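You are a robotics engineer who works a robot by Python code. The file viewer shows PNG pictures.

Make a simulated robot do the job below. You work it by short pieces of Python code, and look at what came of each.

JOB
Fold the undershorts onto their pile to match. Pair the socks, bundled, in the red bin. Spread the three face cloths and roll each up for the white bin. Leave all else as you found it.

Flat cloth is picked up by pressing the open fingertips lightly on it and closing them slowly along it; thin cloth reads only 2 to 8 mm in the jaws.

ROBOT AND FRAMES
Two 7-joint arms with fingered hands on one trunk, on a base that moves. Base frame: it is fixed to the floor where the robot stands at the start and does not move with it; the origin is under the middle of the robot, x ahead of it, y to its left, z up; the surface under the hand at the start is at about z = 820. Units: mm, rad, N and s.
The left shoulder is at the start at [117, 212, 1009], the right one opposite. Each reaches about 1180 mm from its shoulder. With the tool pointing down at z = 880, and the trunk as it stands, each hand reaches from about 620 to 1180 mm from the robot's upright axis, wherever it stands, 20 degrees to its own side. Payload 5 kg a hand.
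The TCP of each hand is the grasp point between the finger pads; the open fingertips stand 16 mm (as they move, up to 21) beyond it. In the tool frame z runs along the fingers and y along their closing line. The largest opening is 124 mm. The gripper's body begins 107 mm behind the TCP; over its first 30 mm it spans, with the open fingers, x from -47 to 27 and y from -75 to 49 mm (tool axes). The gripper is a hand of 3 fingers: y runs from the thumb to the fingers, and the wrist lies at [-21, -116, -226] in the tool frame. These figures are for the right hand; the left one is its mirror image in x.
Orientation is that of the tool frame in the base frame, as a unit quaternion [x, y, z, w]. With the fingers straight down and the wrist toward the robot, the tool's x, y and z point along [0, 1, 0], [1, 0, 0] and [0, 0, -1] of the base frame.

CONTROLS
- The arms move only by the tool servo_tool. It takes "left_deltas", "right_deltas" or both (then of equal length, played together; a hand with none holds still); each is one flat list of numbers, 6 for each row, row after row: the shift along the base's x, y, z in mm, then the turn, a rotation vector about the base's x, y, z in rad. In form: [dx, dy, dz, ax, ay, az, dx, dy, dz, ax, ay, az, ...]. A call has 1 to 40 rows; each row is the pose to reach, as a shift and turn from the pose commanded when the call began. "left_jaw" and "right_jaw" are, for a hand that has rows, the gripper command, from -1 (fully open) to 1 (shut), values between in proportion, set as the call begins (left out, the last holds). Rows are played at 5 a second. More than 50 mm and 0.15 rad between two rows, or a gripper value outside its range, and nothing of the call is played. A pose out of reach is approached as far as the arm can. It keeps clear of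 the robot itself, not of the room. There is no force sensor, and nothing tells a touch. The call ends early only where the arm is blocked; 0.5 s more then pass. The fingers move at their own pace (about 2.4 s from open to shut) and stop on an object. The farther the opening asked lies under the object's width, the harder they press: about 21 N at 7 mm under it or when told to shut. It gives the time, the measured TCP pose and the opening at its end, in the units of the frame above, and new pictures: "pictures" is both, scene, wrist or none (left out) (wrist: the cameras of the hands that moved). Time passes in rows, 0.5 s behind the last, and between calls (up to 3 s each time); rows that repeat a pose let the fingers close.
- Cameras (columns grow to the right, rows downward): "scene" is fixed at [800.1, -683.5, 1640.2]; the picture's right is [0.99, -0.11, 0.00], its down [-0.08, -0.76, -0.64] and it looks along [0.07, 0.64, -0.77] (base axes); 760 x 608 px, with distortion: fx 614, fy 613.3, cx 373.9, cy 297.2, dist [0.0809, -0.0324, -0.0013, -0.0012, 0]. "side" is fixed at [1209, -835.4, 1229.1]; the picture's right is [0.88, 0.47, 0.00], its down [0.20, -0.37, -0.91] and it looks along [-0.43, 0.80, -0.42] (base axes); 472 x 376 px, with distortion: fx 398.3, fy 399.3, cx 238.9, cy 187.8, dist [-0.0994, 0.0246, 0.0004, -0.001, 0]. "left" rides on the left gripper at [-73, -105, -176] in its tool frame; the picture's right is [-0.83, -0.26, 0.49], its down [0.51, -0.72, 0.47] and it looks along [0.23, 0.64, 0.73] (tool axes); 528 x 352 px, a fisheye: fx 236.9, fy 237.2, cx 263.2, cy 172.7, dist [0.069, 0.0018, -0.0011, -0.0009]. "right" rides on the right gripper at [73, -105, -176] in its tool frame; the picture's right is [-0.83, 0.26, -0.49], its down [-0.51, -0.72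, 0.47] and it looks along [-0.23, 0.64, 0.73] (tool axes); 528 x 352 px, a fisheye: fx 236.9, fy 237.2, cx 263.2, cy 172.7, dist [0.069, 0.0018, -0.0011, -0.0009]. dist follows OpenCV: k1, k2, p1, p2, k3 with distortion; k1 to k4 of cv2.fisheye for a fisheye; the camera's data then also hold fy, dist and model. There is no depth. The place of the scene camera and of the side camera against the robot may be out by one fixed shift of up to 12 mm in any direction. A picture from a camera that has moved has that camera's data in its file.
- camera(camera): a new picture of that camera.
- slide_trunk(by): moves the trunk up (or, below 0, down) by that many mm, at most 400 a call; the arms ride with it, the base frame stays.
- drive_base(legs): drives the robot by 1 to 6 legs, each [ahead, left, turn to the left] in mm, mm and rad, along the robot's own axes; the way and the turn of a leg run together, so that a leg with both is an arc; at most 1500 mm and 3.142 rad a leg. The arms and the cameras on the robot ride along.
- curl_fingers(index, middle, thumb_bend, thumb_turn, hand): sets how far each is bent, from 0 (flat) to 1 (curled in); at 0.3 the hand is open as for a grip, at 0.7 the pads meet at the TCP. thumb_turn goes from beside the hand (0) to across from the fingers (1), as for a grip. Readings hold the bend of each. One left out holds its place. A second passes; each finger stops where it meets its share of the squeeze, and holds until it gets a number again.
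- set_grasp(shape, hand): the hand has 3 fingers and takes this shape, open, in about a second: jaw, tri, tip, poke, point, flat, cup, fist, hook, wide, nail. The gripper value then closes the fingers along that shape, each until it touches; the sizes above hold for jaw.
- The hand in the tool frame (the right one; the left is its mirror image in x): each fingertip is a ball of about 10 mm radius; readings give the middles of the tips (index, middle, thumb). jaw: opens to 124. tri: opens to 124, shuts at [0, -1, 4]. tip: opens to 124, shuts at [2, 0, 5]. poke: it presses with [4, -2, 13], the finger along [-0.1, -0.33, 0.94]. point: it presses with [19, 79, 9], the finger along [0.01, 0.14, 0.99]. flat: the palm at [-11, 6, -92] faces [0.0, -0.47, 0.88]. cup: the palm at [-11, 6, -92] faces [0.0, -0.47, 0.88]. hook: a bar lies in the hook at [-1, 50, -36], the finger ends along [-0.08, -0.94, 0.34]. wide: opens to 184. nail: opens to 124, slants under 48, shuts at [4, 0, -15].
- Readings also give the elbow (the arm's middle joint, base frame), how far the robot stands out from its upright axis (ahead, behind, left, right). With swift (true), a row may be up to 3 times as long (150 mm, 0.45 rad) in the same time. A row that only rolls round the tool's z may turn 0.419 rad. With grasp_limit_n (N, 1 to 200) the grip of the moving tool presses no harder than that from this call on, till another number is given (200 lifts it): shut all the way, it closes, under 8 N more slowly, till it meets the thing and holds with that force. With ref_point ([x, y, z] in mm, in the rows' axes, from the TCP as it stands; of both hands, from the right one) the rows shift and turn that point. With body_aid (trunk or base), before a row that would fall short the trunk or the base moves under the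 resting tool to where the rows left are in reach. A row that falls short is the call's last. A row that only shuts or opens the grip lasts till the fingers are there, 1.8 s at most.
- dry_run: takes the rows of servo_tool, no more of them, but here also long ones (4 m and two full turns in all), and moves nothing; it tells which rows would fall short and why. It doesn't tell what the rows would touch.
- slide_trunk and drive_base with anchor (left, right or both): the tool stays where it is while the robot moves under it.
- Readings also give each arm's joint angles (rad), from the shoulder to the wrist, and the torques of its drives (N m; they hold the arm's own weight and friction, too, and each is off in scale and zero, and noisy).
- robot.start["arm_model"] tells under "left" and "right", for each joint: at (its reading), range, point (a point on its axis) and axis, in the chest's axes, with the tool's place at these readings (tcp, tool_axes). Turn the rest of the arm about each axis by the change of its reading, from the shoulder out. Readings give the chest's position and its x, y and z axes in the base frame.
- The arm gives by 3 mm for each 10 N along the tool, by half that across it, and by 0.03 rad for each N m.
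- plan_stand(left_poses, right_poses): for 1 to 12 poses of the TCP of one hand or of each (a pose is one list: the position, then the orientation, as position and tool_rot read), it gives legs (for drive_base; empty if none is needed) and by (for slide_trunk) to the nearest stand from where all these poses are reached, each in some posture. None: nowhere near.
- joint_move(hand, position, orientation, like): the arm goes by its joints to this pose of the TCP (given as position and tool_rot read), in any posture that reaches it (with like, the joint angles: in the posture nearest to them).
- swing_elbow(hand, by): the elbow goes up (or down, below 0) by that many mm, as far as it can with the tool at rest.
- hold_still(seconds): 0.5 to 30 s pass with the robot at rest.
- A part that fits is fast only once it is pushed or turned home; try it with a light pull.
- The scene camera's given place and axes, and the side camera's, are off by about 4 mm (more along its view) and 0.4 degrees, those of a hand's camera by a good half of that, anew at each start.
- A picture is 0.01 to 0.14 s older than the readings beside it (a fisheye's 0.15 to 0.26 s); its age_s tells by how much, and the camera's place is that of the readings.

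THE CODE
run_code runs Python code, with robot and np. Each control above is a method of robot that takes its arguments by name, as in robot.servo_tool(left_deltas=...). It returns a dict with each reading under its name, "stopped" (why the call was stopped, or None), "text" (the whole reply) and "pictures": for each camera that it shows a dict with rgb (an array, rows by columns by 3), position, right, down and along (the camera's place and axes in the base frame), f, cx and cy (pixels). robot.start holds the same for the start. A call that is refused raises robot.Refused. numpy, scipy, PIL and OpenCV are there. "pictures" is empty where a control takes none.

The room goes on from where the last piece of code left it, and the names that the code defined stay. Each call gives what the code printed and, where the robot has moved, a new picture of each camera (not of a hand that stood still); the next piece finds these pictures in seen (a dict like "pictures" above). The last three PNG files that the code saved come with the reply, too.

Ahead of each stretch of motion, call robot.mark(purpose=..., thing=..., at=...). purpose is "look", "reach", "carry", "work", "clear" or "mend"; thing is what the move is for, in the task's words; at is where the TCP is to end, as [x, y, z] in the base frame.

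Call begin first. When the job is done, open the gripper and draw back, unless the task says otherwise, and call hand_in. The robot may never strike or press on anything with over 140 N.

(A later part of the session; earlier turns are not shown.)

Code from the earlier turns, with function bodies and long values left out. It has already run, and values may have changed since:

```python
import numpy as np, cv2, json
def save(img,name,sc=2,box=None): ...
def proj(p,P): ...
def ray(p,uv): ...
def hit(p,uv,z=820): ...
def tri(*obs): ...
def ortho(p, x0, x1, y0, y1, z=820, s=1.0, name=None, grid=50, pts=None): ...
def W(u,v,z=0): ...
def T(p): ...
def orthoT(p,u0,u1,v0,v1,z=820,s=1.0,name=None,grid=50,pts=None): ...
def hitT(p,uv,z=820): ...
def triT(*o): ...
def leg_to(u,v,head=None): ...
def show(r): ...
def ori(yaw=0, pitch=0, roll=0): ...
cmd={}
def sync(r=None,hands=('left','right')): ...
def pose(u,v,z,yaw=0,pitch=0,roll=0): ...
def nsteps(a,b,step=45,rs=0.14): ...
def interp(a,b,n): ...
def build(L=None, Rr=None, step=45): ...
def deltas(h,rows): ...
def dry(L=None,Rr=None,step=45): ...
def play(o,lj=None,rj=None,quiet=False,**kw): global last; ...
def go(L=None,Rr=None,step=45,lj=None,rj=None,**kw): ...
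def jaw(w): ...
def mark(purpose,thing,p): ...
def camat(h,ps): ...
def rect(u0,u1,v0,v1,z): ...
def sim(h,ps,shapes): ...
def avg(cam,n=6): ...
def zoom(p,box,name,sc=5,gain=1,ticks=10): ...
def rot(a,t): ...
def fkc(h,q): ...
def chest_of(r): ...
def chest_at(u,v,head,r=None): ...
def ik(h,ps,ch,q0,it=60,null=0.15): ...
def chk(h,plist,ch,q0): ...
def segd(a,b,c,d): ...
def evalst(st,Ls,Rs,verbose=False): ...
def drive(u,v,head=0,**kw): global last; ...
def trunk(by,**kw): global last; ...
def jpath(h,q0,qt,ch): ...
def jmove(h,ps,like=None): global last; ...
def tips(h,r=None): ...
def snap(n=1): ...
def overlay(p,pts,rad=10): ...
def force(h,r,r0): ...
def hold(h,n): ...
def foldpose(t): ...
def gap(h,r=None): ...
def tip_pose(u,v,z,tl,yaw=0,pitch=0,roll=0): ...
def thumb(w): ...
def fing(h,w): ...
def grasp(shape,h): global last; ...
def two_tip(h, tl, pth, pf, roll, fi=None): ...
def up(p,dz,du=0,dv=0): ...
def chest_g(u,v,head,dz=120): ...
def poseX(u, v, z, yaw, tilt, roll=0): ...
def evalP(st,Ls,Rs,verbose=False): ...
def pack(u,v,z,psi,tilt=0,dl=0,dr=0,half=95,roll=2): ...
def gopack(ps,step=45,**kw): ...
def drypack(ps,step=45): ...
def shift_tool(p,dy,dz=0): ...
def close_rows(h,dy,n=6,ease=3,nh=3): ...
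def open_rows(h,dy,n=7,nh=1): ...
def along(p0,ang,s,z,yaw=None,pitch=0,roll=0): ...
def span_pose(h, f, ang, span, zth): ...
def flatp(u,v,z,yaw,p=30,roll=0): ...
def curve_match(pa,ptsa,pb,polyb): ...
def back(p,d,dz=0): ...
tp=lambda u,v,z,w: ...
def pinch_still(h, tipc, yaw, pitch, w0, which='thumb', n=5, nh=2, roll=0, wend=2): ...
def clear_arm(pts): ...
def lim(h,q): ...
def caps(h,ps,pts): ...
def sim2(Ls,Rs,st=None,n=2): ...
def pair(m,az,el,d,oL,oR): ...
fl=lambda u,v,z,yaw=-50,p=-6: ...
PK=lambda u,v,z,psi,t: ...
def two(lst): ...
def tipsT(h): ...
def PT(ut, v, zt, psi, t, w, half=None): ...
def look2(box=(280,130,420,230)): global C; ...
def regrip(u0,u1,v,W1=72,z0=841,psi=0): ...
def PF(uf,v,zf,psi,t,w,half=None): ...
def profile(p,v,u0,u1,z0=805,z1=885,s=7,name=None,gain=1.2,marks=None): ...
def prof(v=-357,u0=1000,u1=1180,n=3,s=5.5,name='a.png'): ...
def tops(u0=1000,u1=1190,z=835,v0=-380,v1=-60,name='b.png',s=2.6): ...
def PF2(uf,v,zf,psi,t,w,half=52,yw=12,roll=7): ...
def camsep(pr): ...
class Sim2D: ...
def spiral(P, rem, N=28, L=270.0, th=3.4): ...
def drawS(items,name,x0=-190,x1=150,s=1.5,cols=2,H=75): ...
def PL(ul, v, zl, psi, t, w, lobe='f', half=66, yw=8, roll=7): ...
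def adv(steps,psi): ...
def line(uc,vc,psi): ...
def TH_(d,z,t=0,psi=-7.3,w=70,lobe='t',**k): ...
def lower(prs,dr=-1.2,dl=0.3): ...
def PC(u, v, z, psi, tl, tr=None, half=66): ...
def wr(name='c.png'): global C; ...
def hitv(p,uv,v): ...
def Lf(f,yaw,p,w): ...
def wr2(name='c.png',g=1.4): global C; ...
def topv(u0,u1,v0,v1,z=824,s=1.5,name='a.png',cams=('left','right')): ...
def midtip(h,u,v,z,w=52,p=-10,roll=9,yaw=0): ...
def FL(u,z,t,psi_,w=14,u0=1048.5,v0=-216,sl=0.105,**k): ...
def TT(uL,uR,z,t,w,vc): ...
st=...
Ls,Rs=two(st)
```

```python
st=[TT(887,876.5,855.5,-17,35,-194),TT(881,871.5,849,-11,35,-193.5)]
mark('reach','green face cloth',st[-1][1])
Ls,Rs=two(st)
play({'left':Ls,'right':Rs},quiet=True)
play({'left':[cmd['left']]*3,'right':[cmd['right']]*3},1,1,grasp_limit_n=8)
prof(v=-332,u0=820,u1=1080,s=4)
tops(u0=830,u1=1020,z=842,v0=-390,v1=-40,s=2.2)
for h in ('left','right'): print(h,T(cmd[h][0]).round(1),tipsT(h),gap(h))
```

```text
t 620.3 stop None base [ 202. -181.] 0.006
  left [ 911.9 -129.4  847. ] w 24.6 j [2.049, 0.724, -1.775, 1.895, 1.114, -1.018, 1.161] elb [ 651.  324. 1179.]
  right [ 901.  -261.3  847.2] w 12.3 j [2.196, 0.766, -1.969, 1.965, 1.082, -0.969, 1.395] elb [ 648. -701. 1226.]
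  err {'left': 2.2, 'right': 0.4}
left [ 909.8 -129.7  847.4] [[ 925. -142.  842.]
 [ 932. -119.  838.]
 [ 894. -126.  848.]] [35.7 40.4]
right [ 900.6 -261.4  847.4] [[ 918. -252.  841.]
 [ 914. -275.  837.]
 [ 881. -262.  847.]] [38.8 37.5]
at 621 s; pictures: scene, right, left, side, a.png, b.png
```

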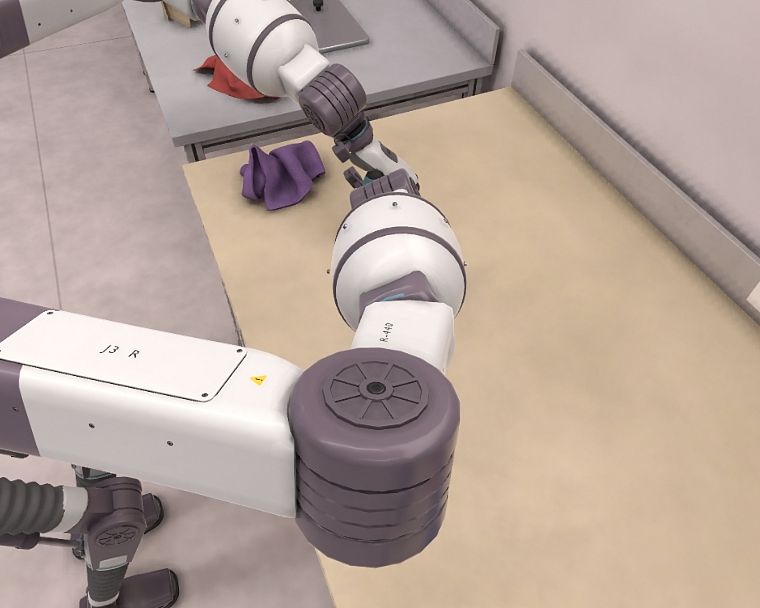

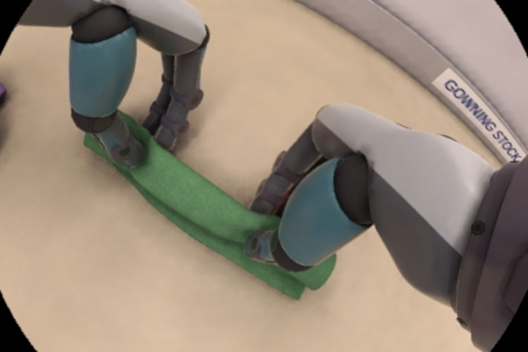

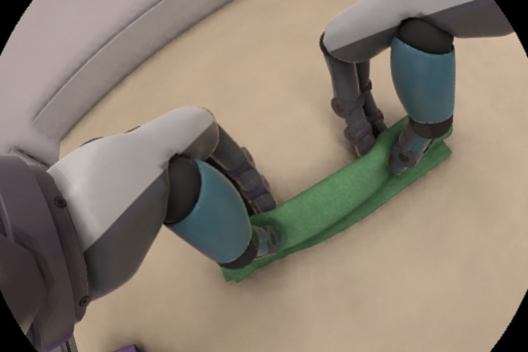

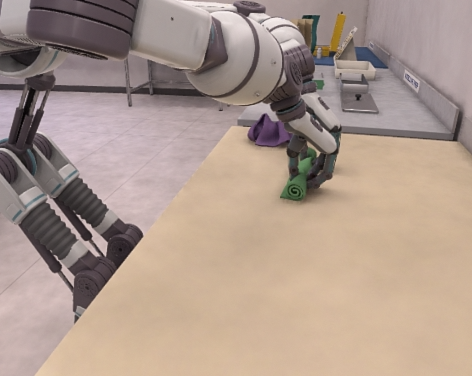

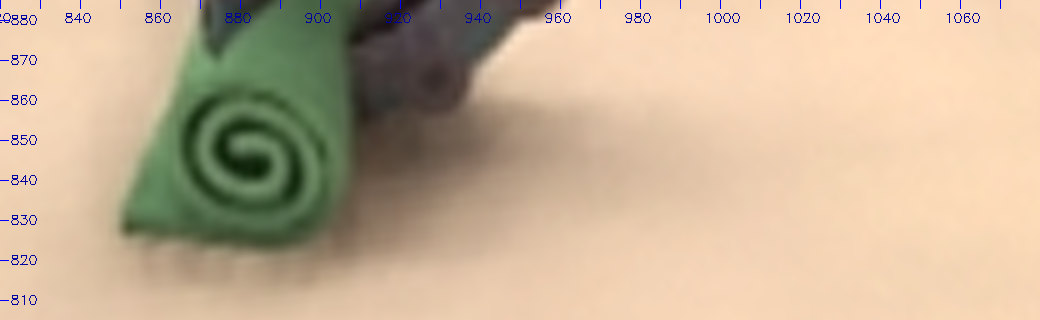

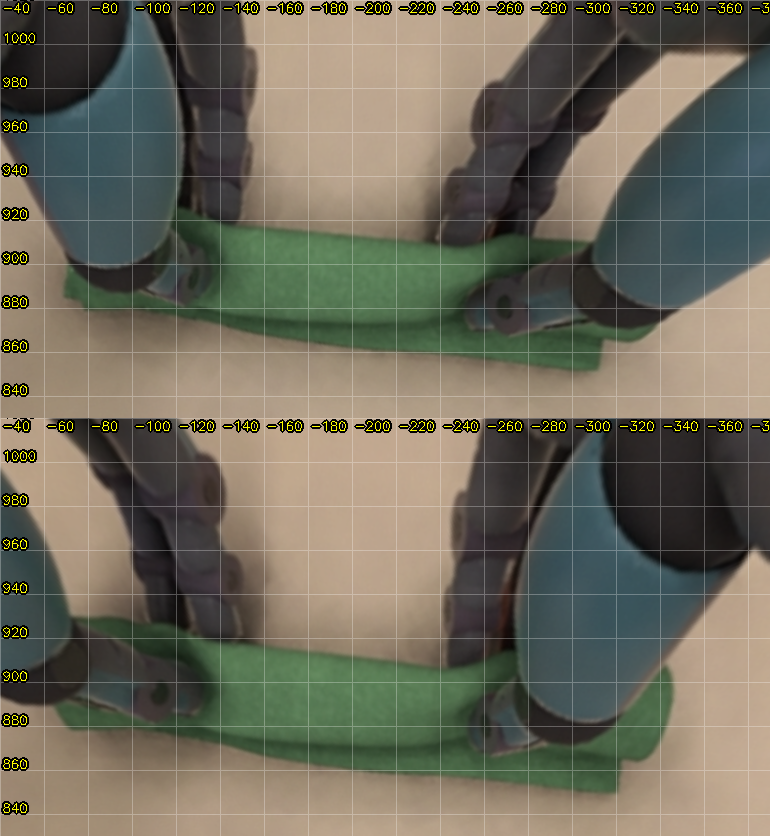

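```python
cur=(cmd['left'],cmd['right'])
a=(up(cur[0],14),up(cur[1],14))
b=PC(915,-192,900,-3.5,-2); c=PC(972,-181,1000,0,25)
Ls,Rs=two([a,b,c])
sim2(Ls,Rs)
mark('carry','green face cloth',c[1])
go(Ls,Rs,step=35)
C=snap(2)
zoom(C['side'],(230,60,400,200),'a.png',6,1.2)
wr2()
for h in ('left','right'): print(h,T(cmd[h][0]).round(1),tipsT(h),gap(h))
```

```text
L e0 lim0.61 elb[ 641.  329. 1122.] clr211 | R e0 lim0.54 elb[ 631. -714. 1136.] clr216 | self 16 dist 132
L e0 lim0.52 elb[ 628.  342. 1114.] clr221 | R e0 lim0.46 elb[ 623. -720. 1123.] clr226 | self 17 dist 133
L e0 lim0.39 elb[ 612.  356. 1104.] clr212 | R e0 lim0.38 elb[ 618. -722. 1112.] clr220 | self 17 dist 133
t 623.6 stop None base [ 202. -181.] 0.006
  left [ 973.  -112.8 1004. ] w 14.2 j [2.112, 0.833, -1.698, 2.122, 0.457, -1.086, 1.482] elb [ 623.  362. 1209.]
  right [ 969.9 -246.1 1002.7] w 4.9 j [2.272, 0.819, -1.89, 2.133, 0.452, -1.054, 1.613] elb [ 632. -715. 1255.]
  err {'left': 3.3, 'right': 2.0}
left [ 970.2 -114.5 1004.1] [[ 986. -124. 1006.]
 [ 991. -100. 1004.]
 [ 960. -111.  995.]] [30.9 34.4]
right [ 970.2 -247.5 1004.1] [[ 981. -235. 1003.]
 [ 984. -259. 1001.]
 [ 954. -247.  992.]] [31.9 33.4]
at 624 s; pictures: scene, right, left, side, a.png, c.png
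```

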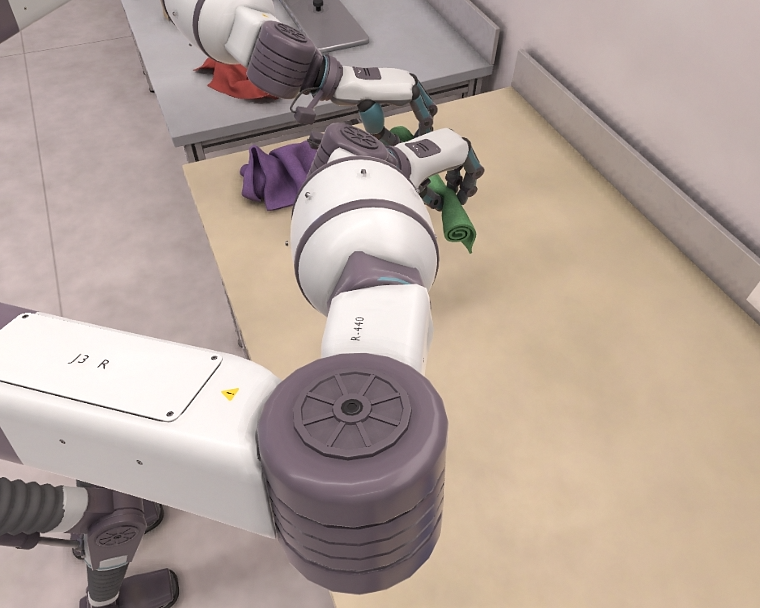

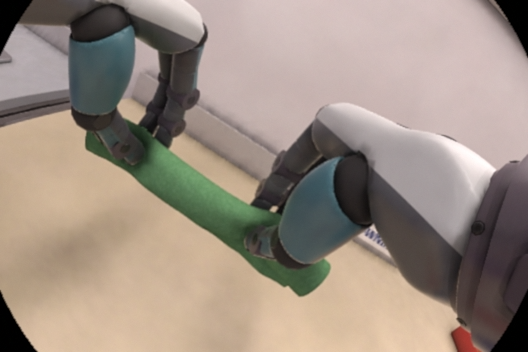

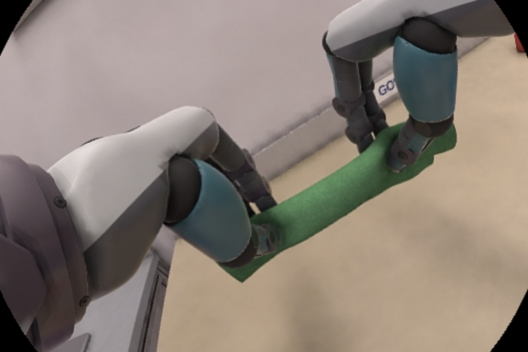

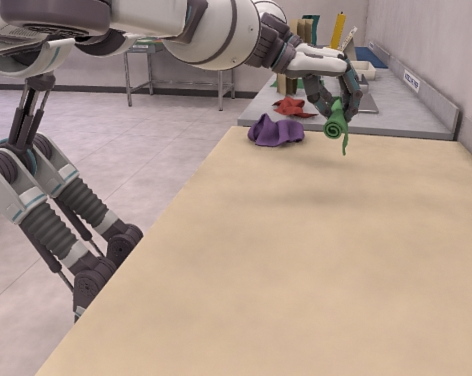

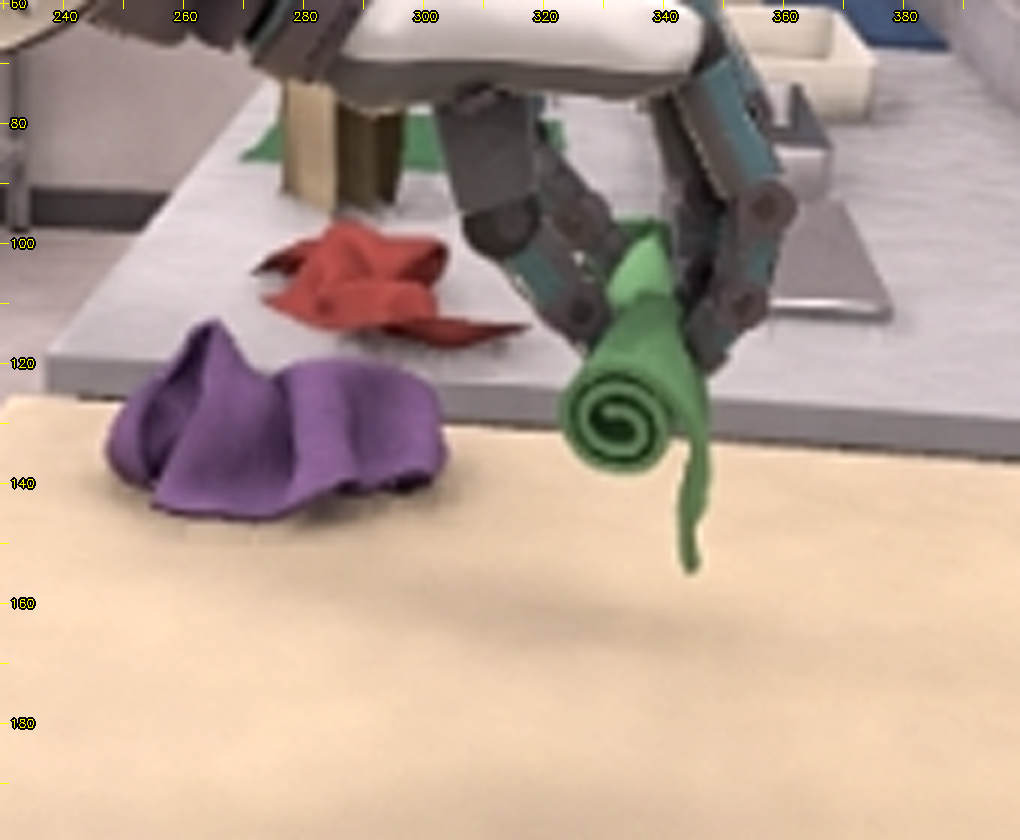

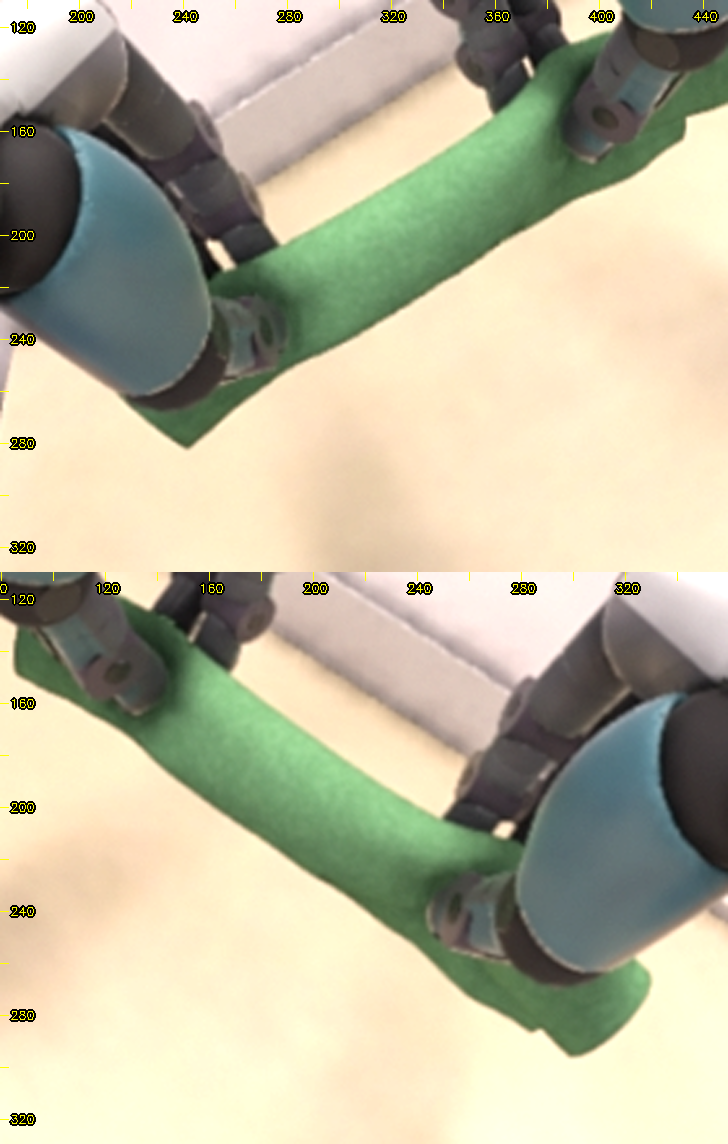

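```python
mark('carry','green face cloth',W(900,-1456-66,1004))
drive(130,-1456,0)
wr()
tops(u0=980,u1=1320,z=845,v0=-1660,v1=-1250,s=2)
for h in ('left','right'): print(h,T(cmd[h][0]).round(1),tipsT(h),gap(h))
```

```text
t 635.4 stop None base [  139. -1456.] 0.016
  left [  912.4 -1378.7  1003. ] w 14.2 j [2.112, 0.834, -1.698, 2.124, 0.457, -1.086, 1.484] elb [ 559. -906. 1207.]
  right [  911.  -1513.4  1002.8] w 4.9 j [2.272, 0.819, -1.89, 2.133, 0.452, -1.054, 1.613] elb [  575. -1986.  1259.]
left [  912.4 -1378.7  1003. ] [[  925. -1389.  1005.]
 [  930. -1366.  1003.]
 [  899. -1377.   994.]] [30.9 34.4]
right [  911.  -1513.4  1002.8] [[  922. -1502.  1003.]
 [  925. -1526.  1001.]
 [  895. -1515.   992.]] [31.9 33.4]
at 635 s; pictures: scene, right, left, side, c.png, b.png
```

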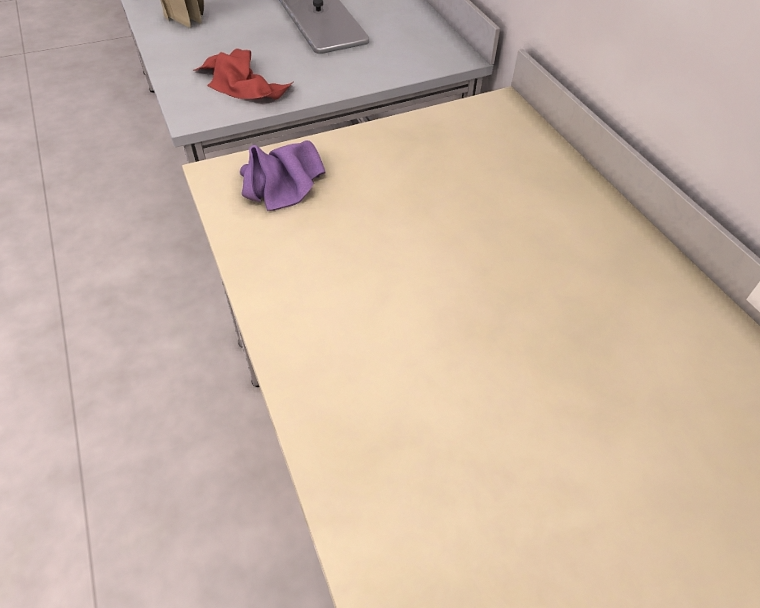

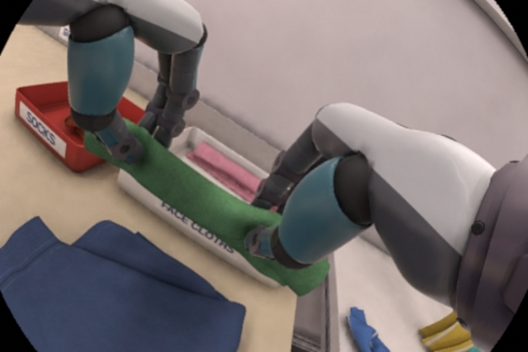

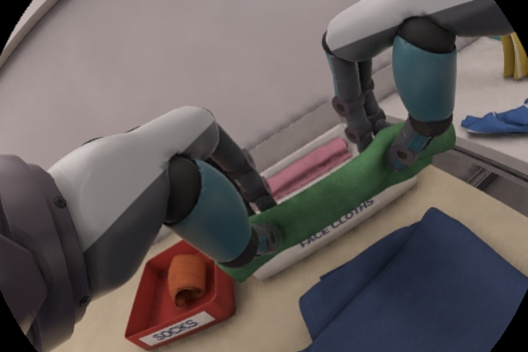

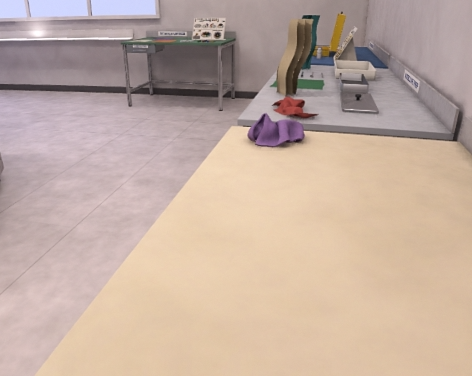

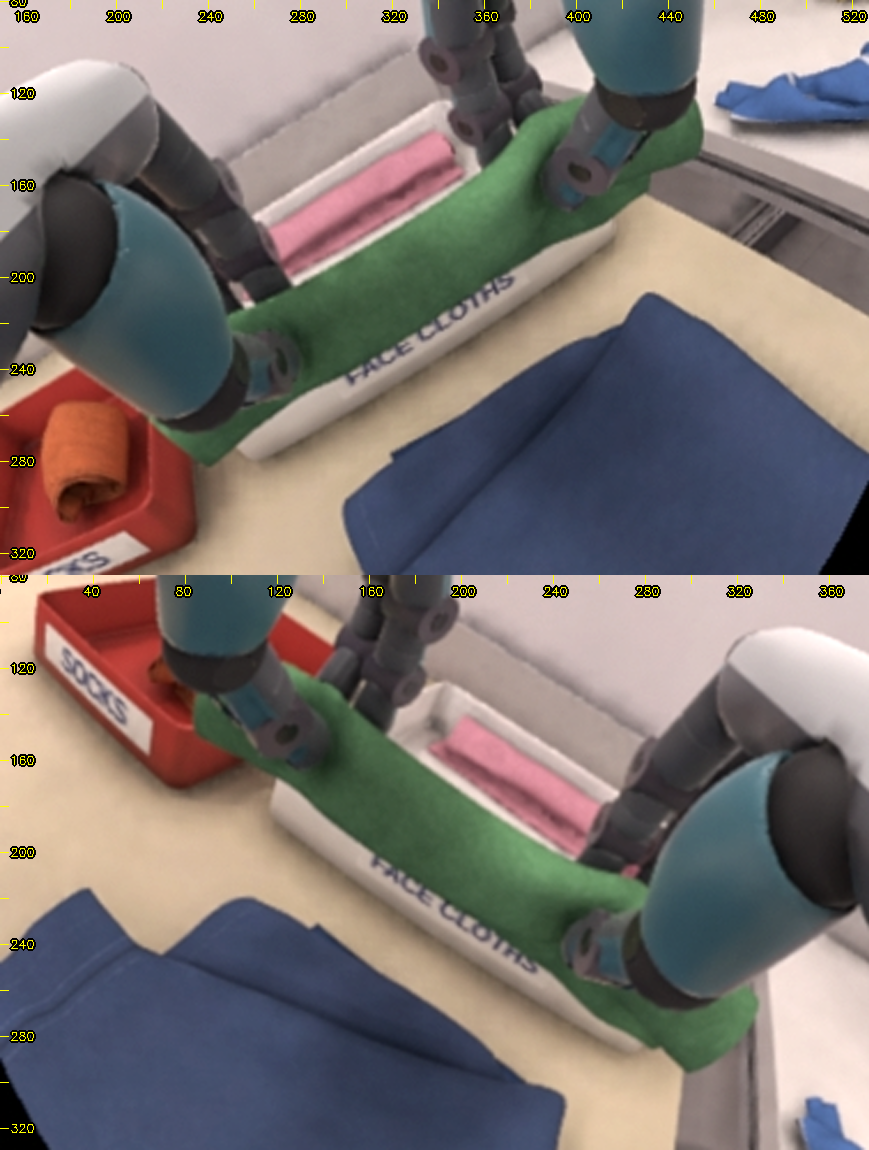

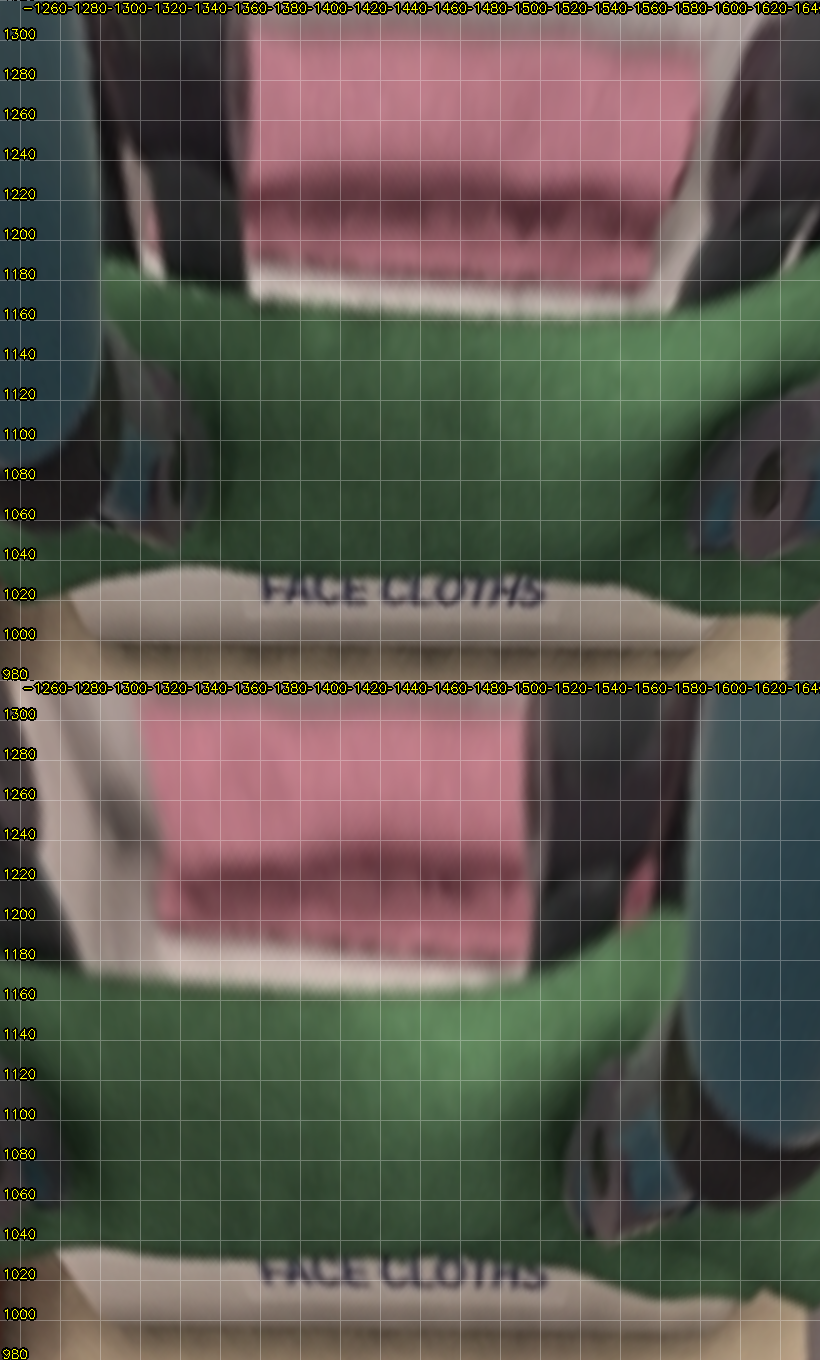

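```python
seq=[PC(1020,-1448,985,0,27),PC(1100,-1449,950,0,28),PC(1140,-1450,905,0,28)]
Ls,Rs=two(seq)
sim2(Ls,Rs)
mark('carry','green face cloth',PC(1213,-1450,850,0,36)[1])
go(Ls,Rs,step=35)
wr()
tops(u0=1100,u1=1320,z=846,v0=-1660,v1=-1250,s=2.2)
for h in ('left','right'): print(h,T(cmd[h][0]).round(1),tipsT(h),gap(h))
```

```text
L e0 lim0.67 elb[ 584. -943. 1123.] clr230 | R e0 lim0.65 elb[  596. -1960.  1138.] clr238 | self 17 dist 133
L e0 lim0.92 elb[ 604. -988. 1075.] clr184 | R e0 lim0.90 elb[  613. -1918.  1084.] clr191 | self 17 dist 133
L e0 lim0.93 elb[  611. -1022.  1039.] clr146 | R e0 lim0.97 elb[  618. -1886.  1044.] clr149 | self 17 dist 133
t 637.7 stop None base [  139. -1456.] 0.016
  left [ 1138.6 -1383.4   910.3] w 14.2 j [1.97, 0.557, -1.703, 1.429, 0.377, -0.674, 1.393] elb [  635. -1013.  1147.]
  right [ 1139.1 -1516.9   910.8] w 4.9 j [2.091, 0.564, -1.895, 1.443, 0.363, -0.644, 1.567] elb [  648. -1883.  1195.]
  err {'left': 1.4, 'right': 2.2}
left [ 1138.  -1383.5   909. ] [[ 1152. -1394.   912.]
 [ 1157. -1371.   912.]
 [ 1126. -1382.   901.]] [30.9 34.4]
right [ 1138.  -1516.5   909. ] [[ 1151. -1506.   912.]
 [ 1154. -1530.   909.]
 [ 1124. -1518.   899.]] [31.9 33.4]
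at 639 s; pictures: scene, right, left, side, c.png, b.png
```

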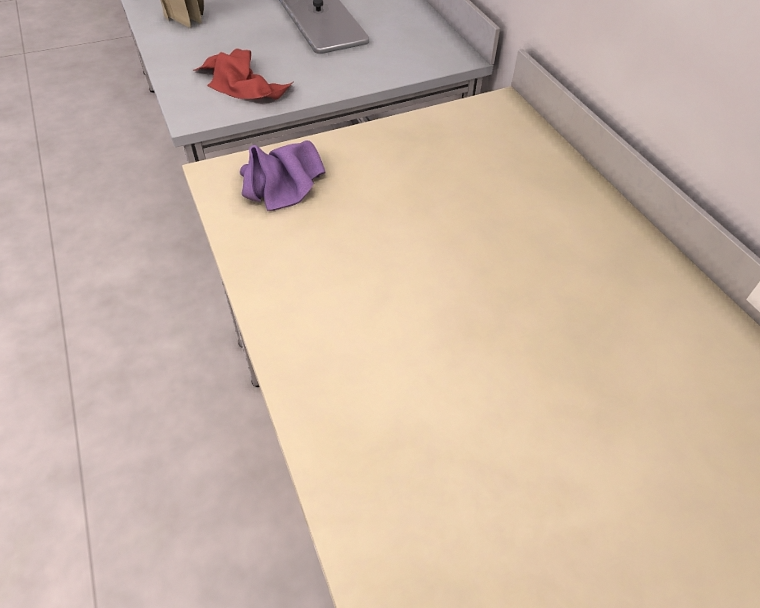

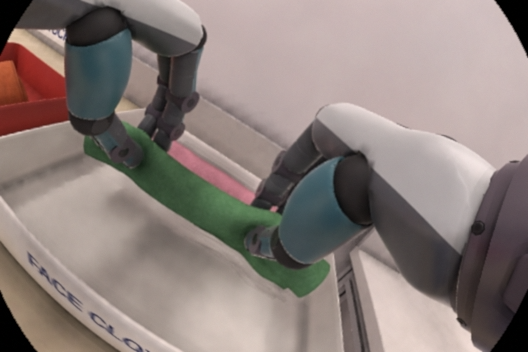

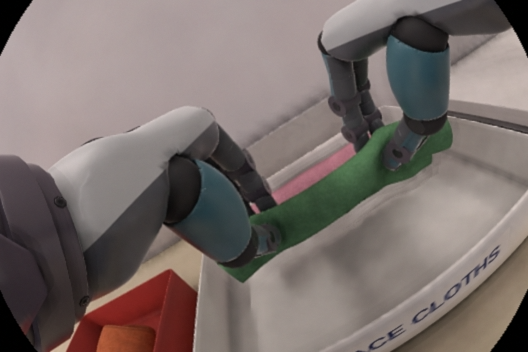

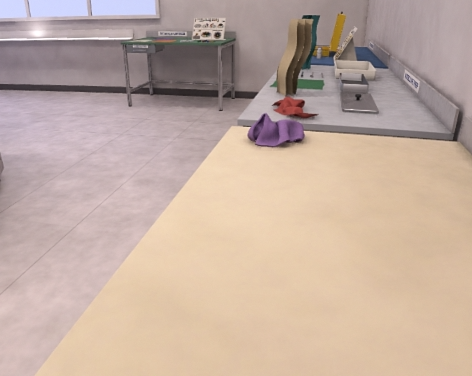

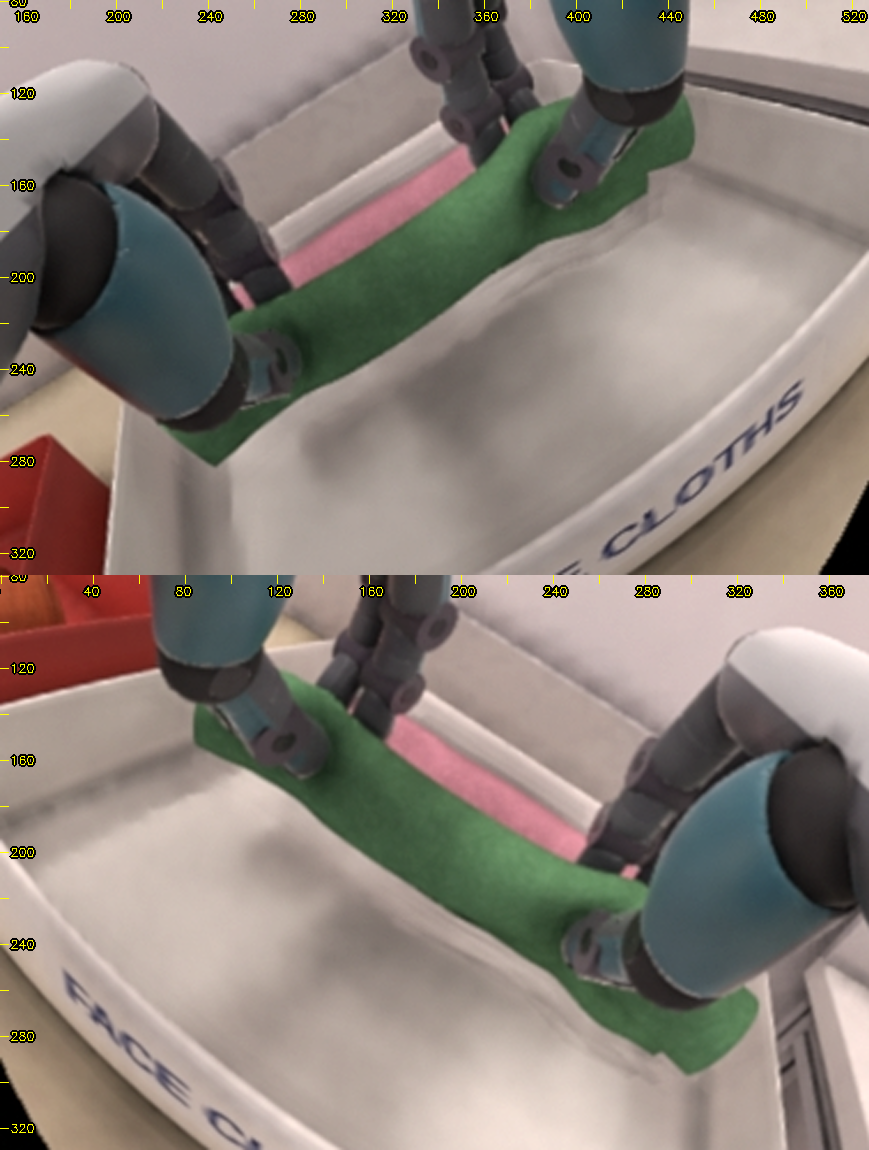

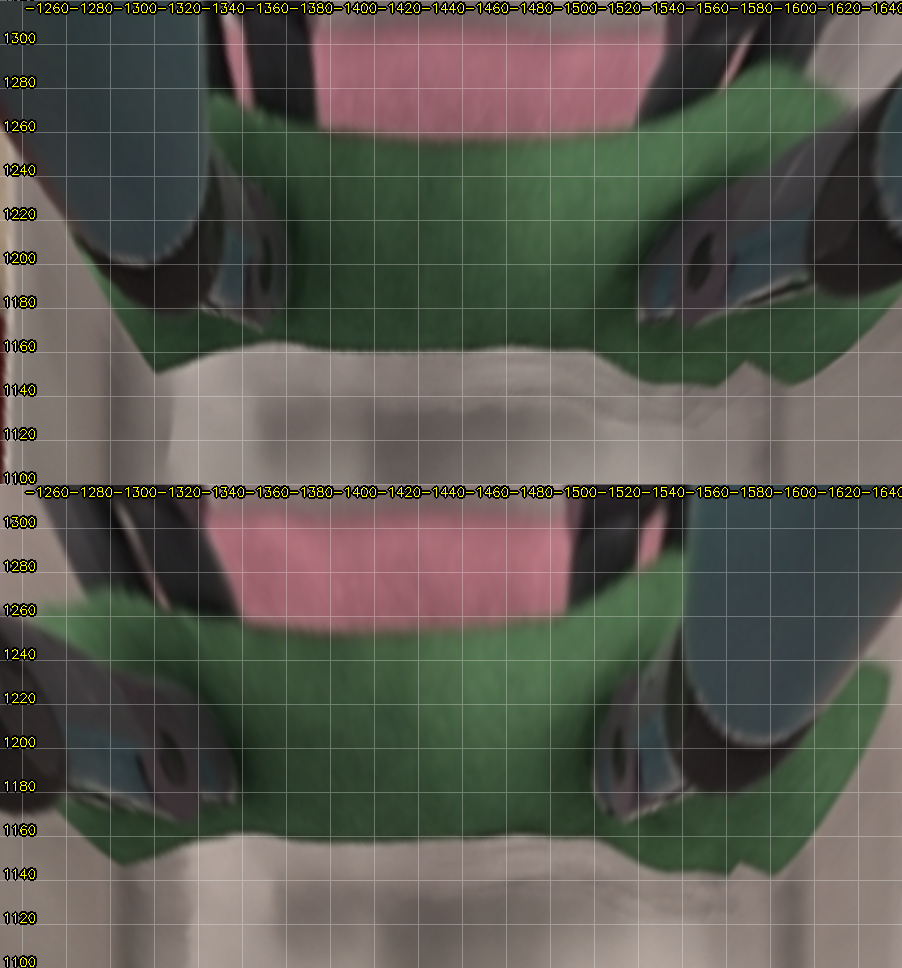

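```python
seq=[PC(u,-1448,z,0.3,t) for u,z,t in [(1147,888,29),(1160,872,30.5),(1178,860,32),(1197,853.5,34),(1210,851,35.5),(1216,850,36)]]
Ls,Rs=two(seq)
play({'left':Ls,'right':Rs})
wr()
tops(u0=1120,u1=1320,z=846,v0=-1640,v1=-1270,s=2.4)
for h in ('left','right'): print(h,T(cmd[h][0]).round(1),tipsT(h),gap(h))
```

```text
t 640.7 stop None base [  139. -1456.] 0.016
  left [ 1211.2 -1382.4   855.7] w 14.3 j [1.817, 0.428, -1.604, 1.124, 0.045, -0.503, 1.52] elb [  645. -1070.  1081.]
  right [ 1214.5 -1514.2   854.6] w 4.9 j [1.904, 0.447, -1.773, 1.138, 0.017, -0.504, 1.709] elb [  662. -1832.  1113.]
  err {'left': 2.9, 'right': 1.2}
left [ 1213.1 -1381.5   853.7] [[ 1224. -1393.   860.]
 [ 1229. -1370.   860.]
 [ 1200. -1381.   845.]] [29.9 34. ]
right [ 1213.8 -1514.6   853.7] [[ 1226. -1503.   857.]
 [ 1229. -1528.   856.]
 [ 1202. -1515.   841.]] [31.4 33.7]
at 641 s; pictures: scene, right, left, side, c.png, b.png
```

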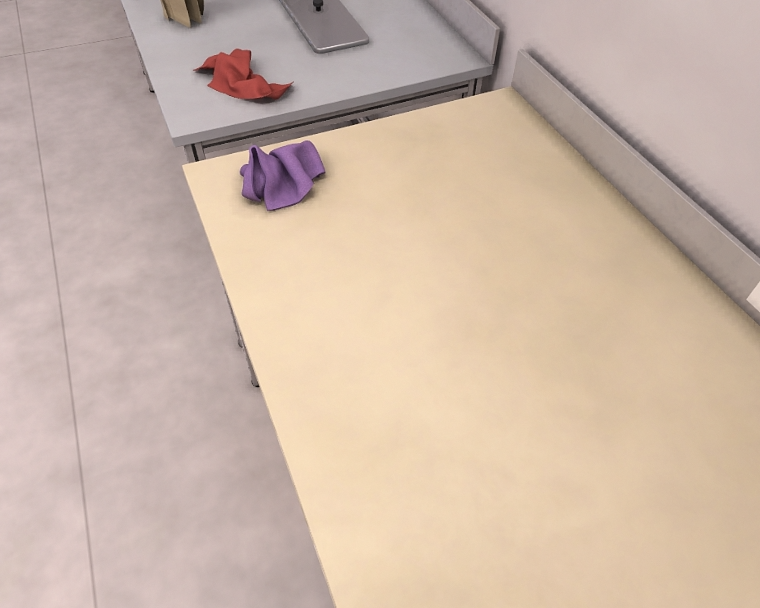

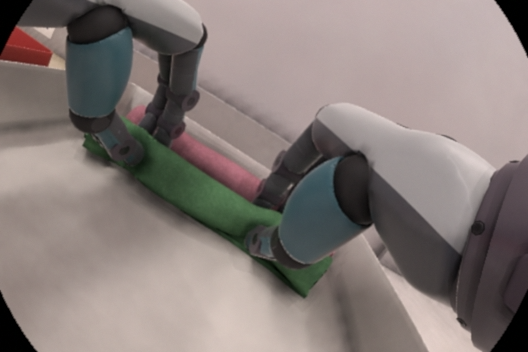

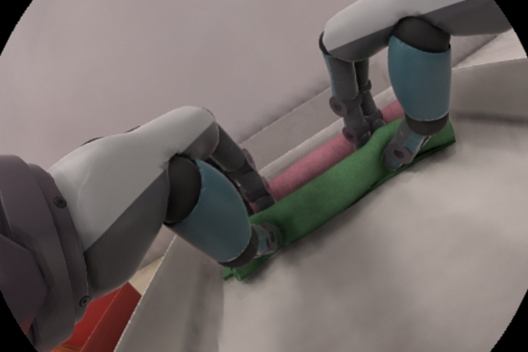

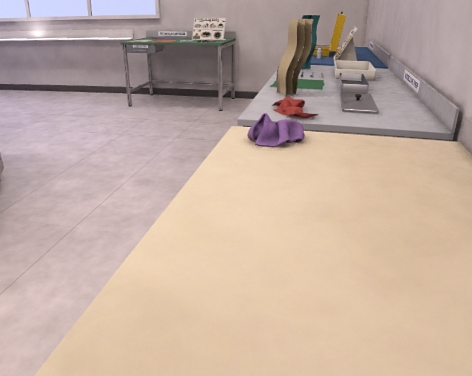

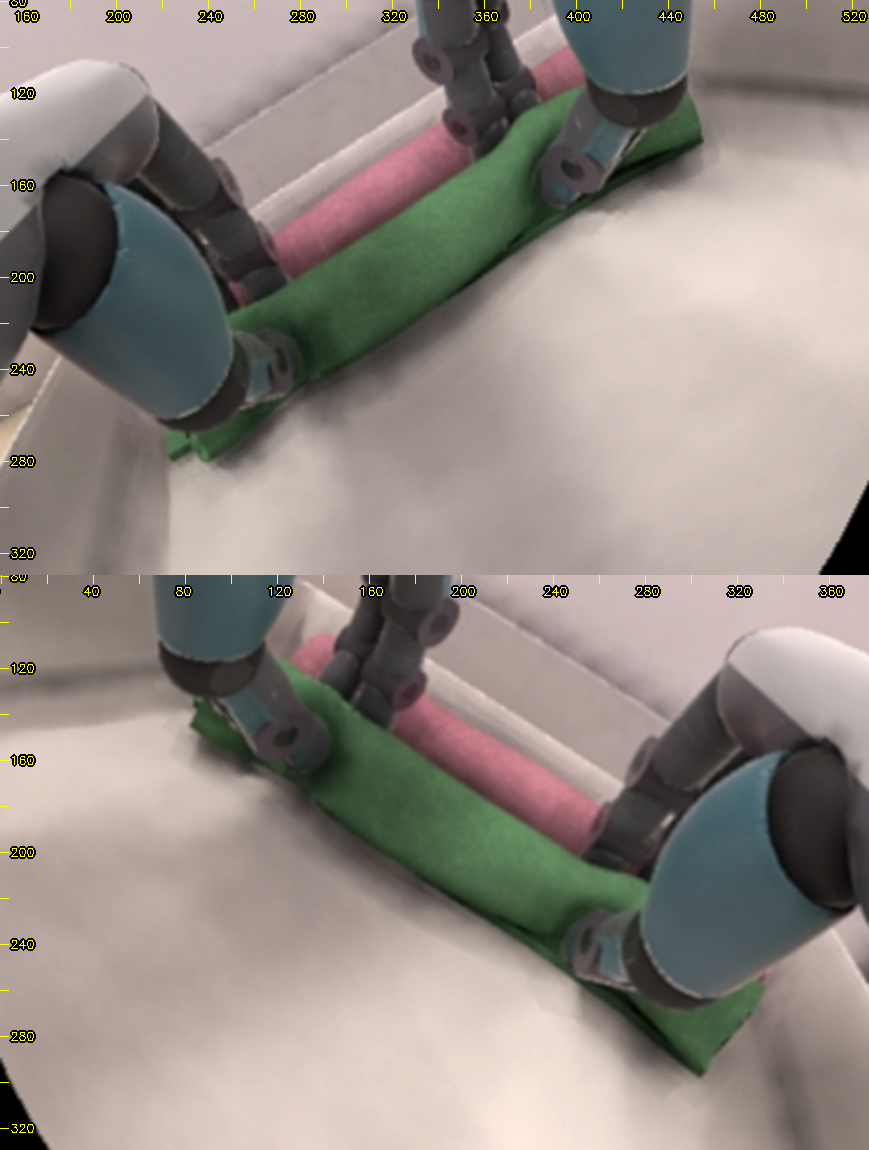

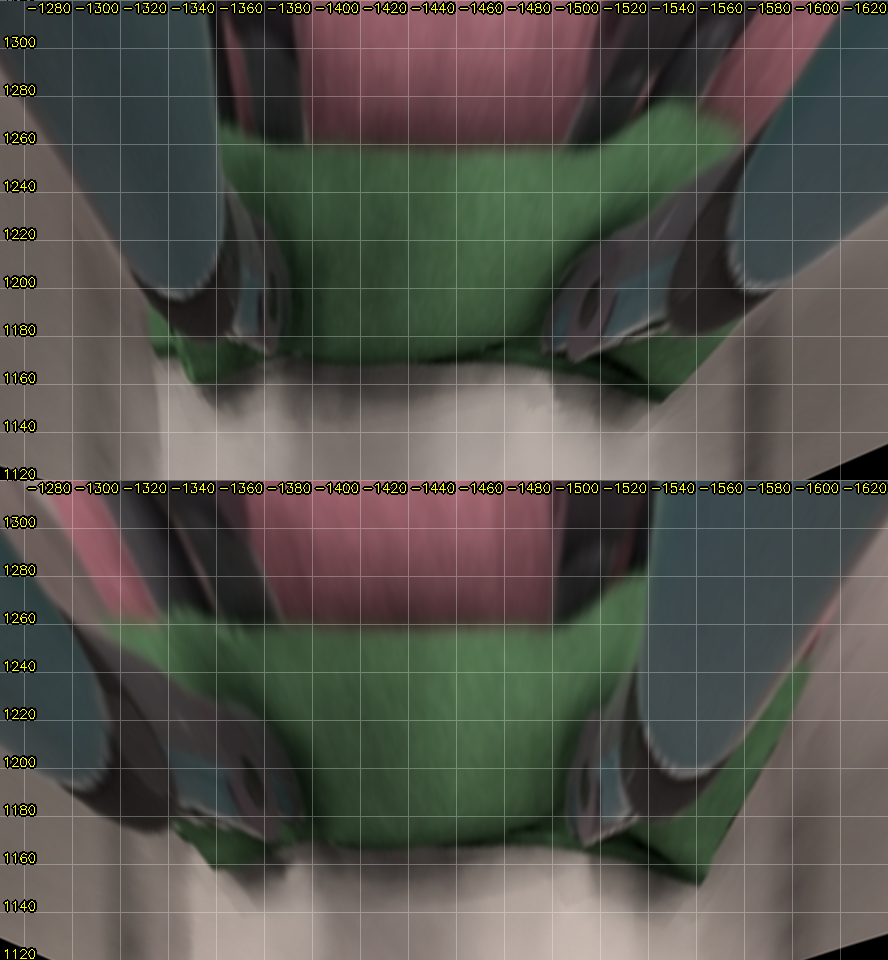

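```python
seq=[PL(u,-1448,z,0.3,t,w,lobe='t') for u,z,t,w in [(1204,847,36,22),(1200,847,36,33),(1195,846.5,35.5,43),(1189,846.5,35,44),(1179,850,33,44),(1163,868,29,44),(1140,900,24,44),(1115,935,18,44)]]
Ls,Rs=two(seq)
mark('clear','green face cloth',Rs[-1])
play({'left':Ls,'right':Rs},jaw(44),jaw(44))
wr()
tops(u0=1120,u1=1320,z=846,v0=-1640,v1=-1270,s=2.4)
for h in ('left','right'): print(h,T(cmd[h][0]).round(1),tipsT(h),gap(h))
```

```text
t 643.7 stop None base [  139. -1456.] 0.016
  left [ 1142.8 -1382.1   952.2] w 45.3 j [2.15, 0.51, -1.833, 1.349, 0.843, -0.658, 1.164] elb [  646. -1029.  1222.]
  right [ 1146.1 -1514.1   950.5] w 42.5 j [2.279, 0.49, -2.056, 1.36, 0.86, -0.569, 1.335] elb [  660. -1856.  1268.]
  err {'left': 3.9, 'right': 1.5}
left [ 1145.  -1381.8   949. ] [[ 1173. -1395.   958.]
 [ 1176. -1371.   956.]
 [ 1112. -1378.   940.]] [65.7 66.6]
right [ 1145.7 -1513.8   949. ] [[ 1176. -1500.   957.]
 [ 1180. -1524.   955.]
 [ 1116. -1518.   937.]] [65.9 66.9]
at 644 s; pictures: scene, right, left, side, c.png, b.png
```

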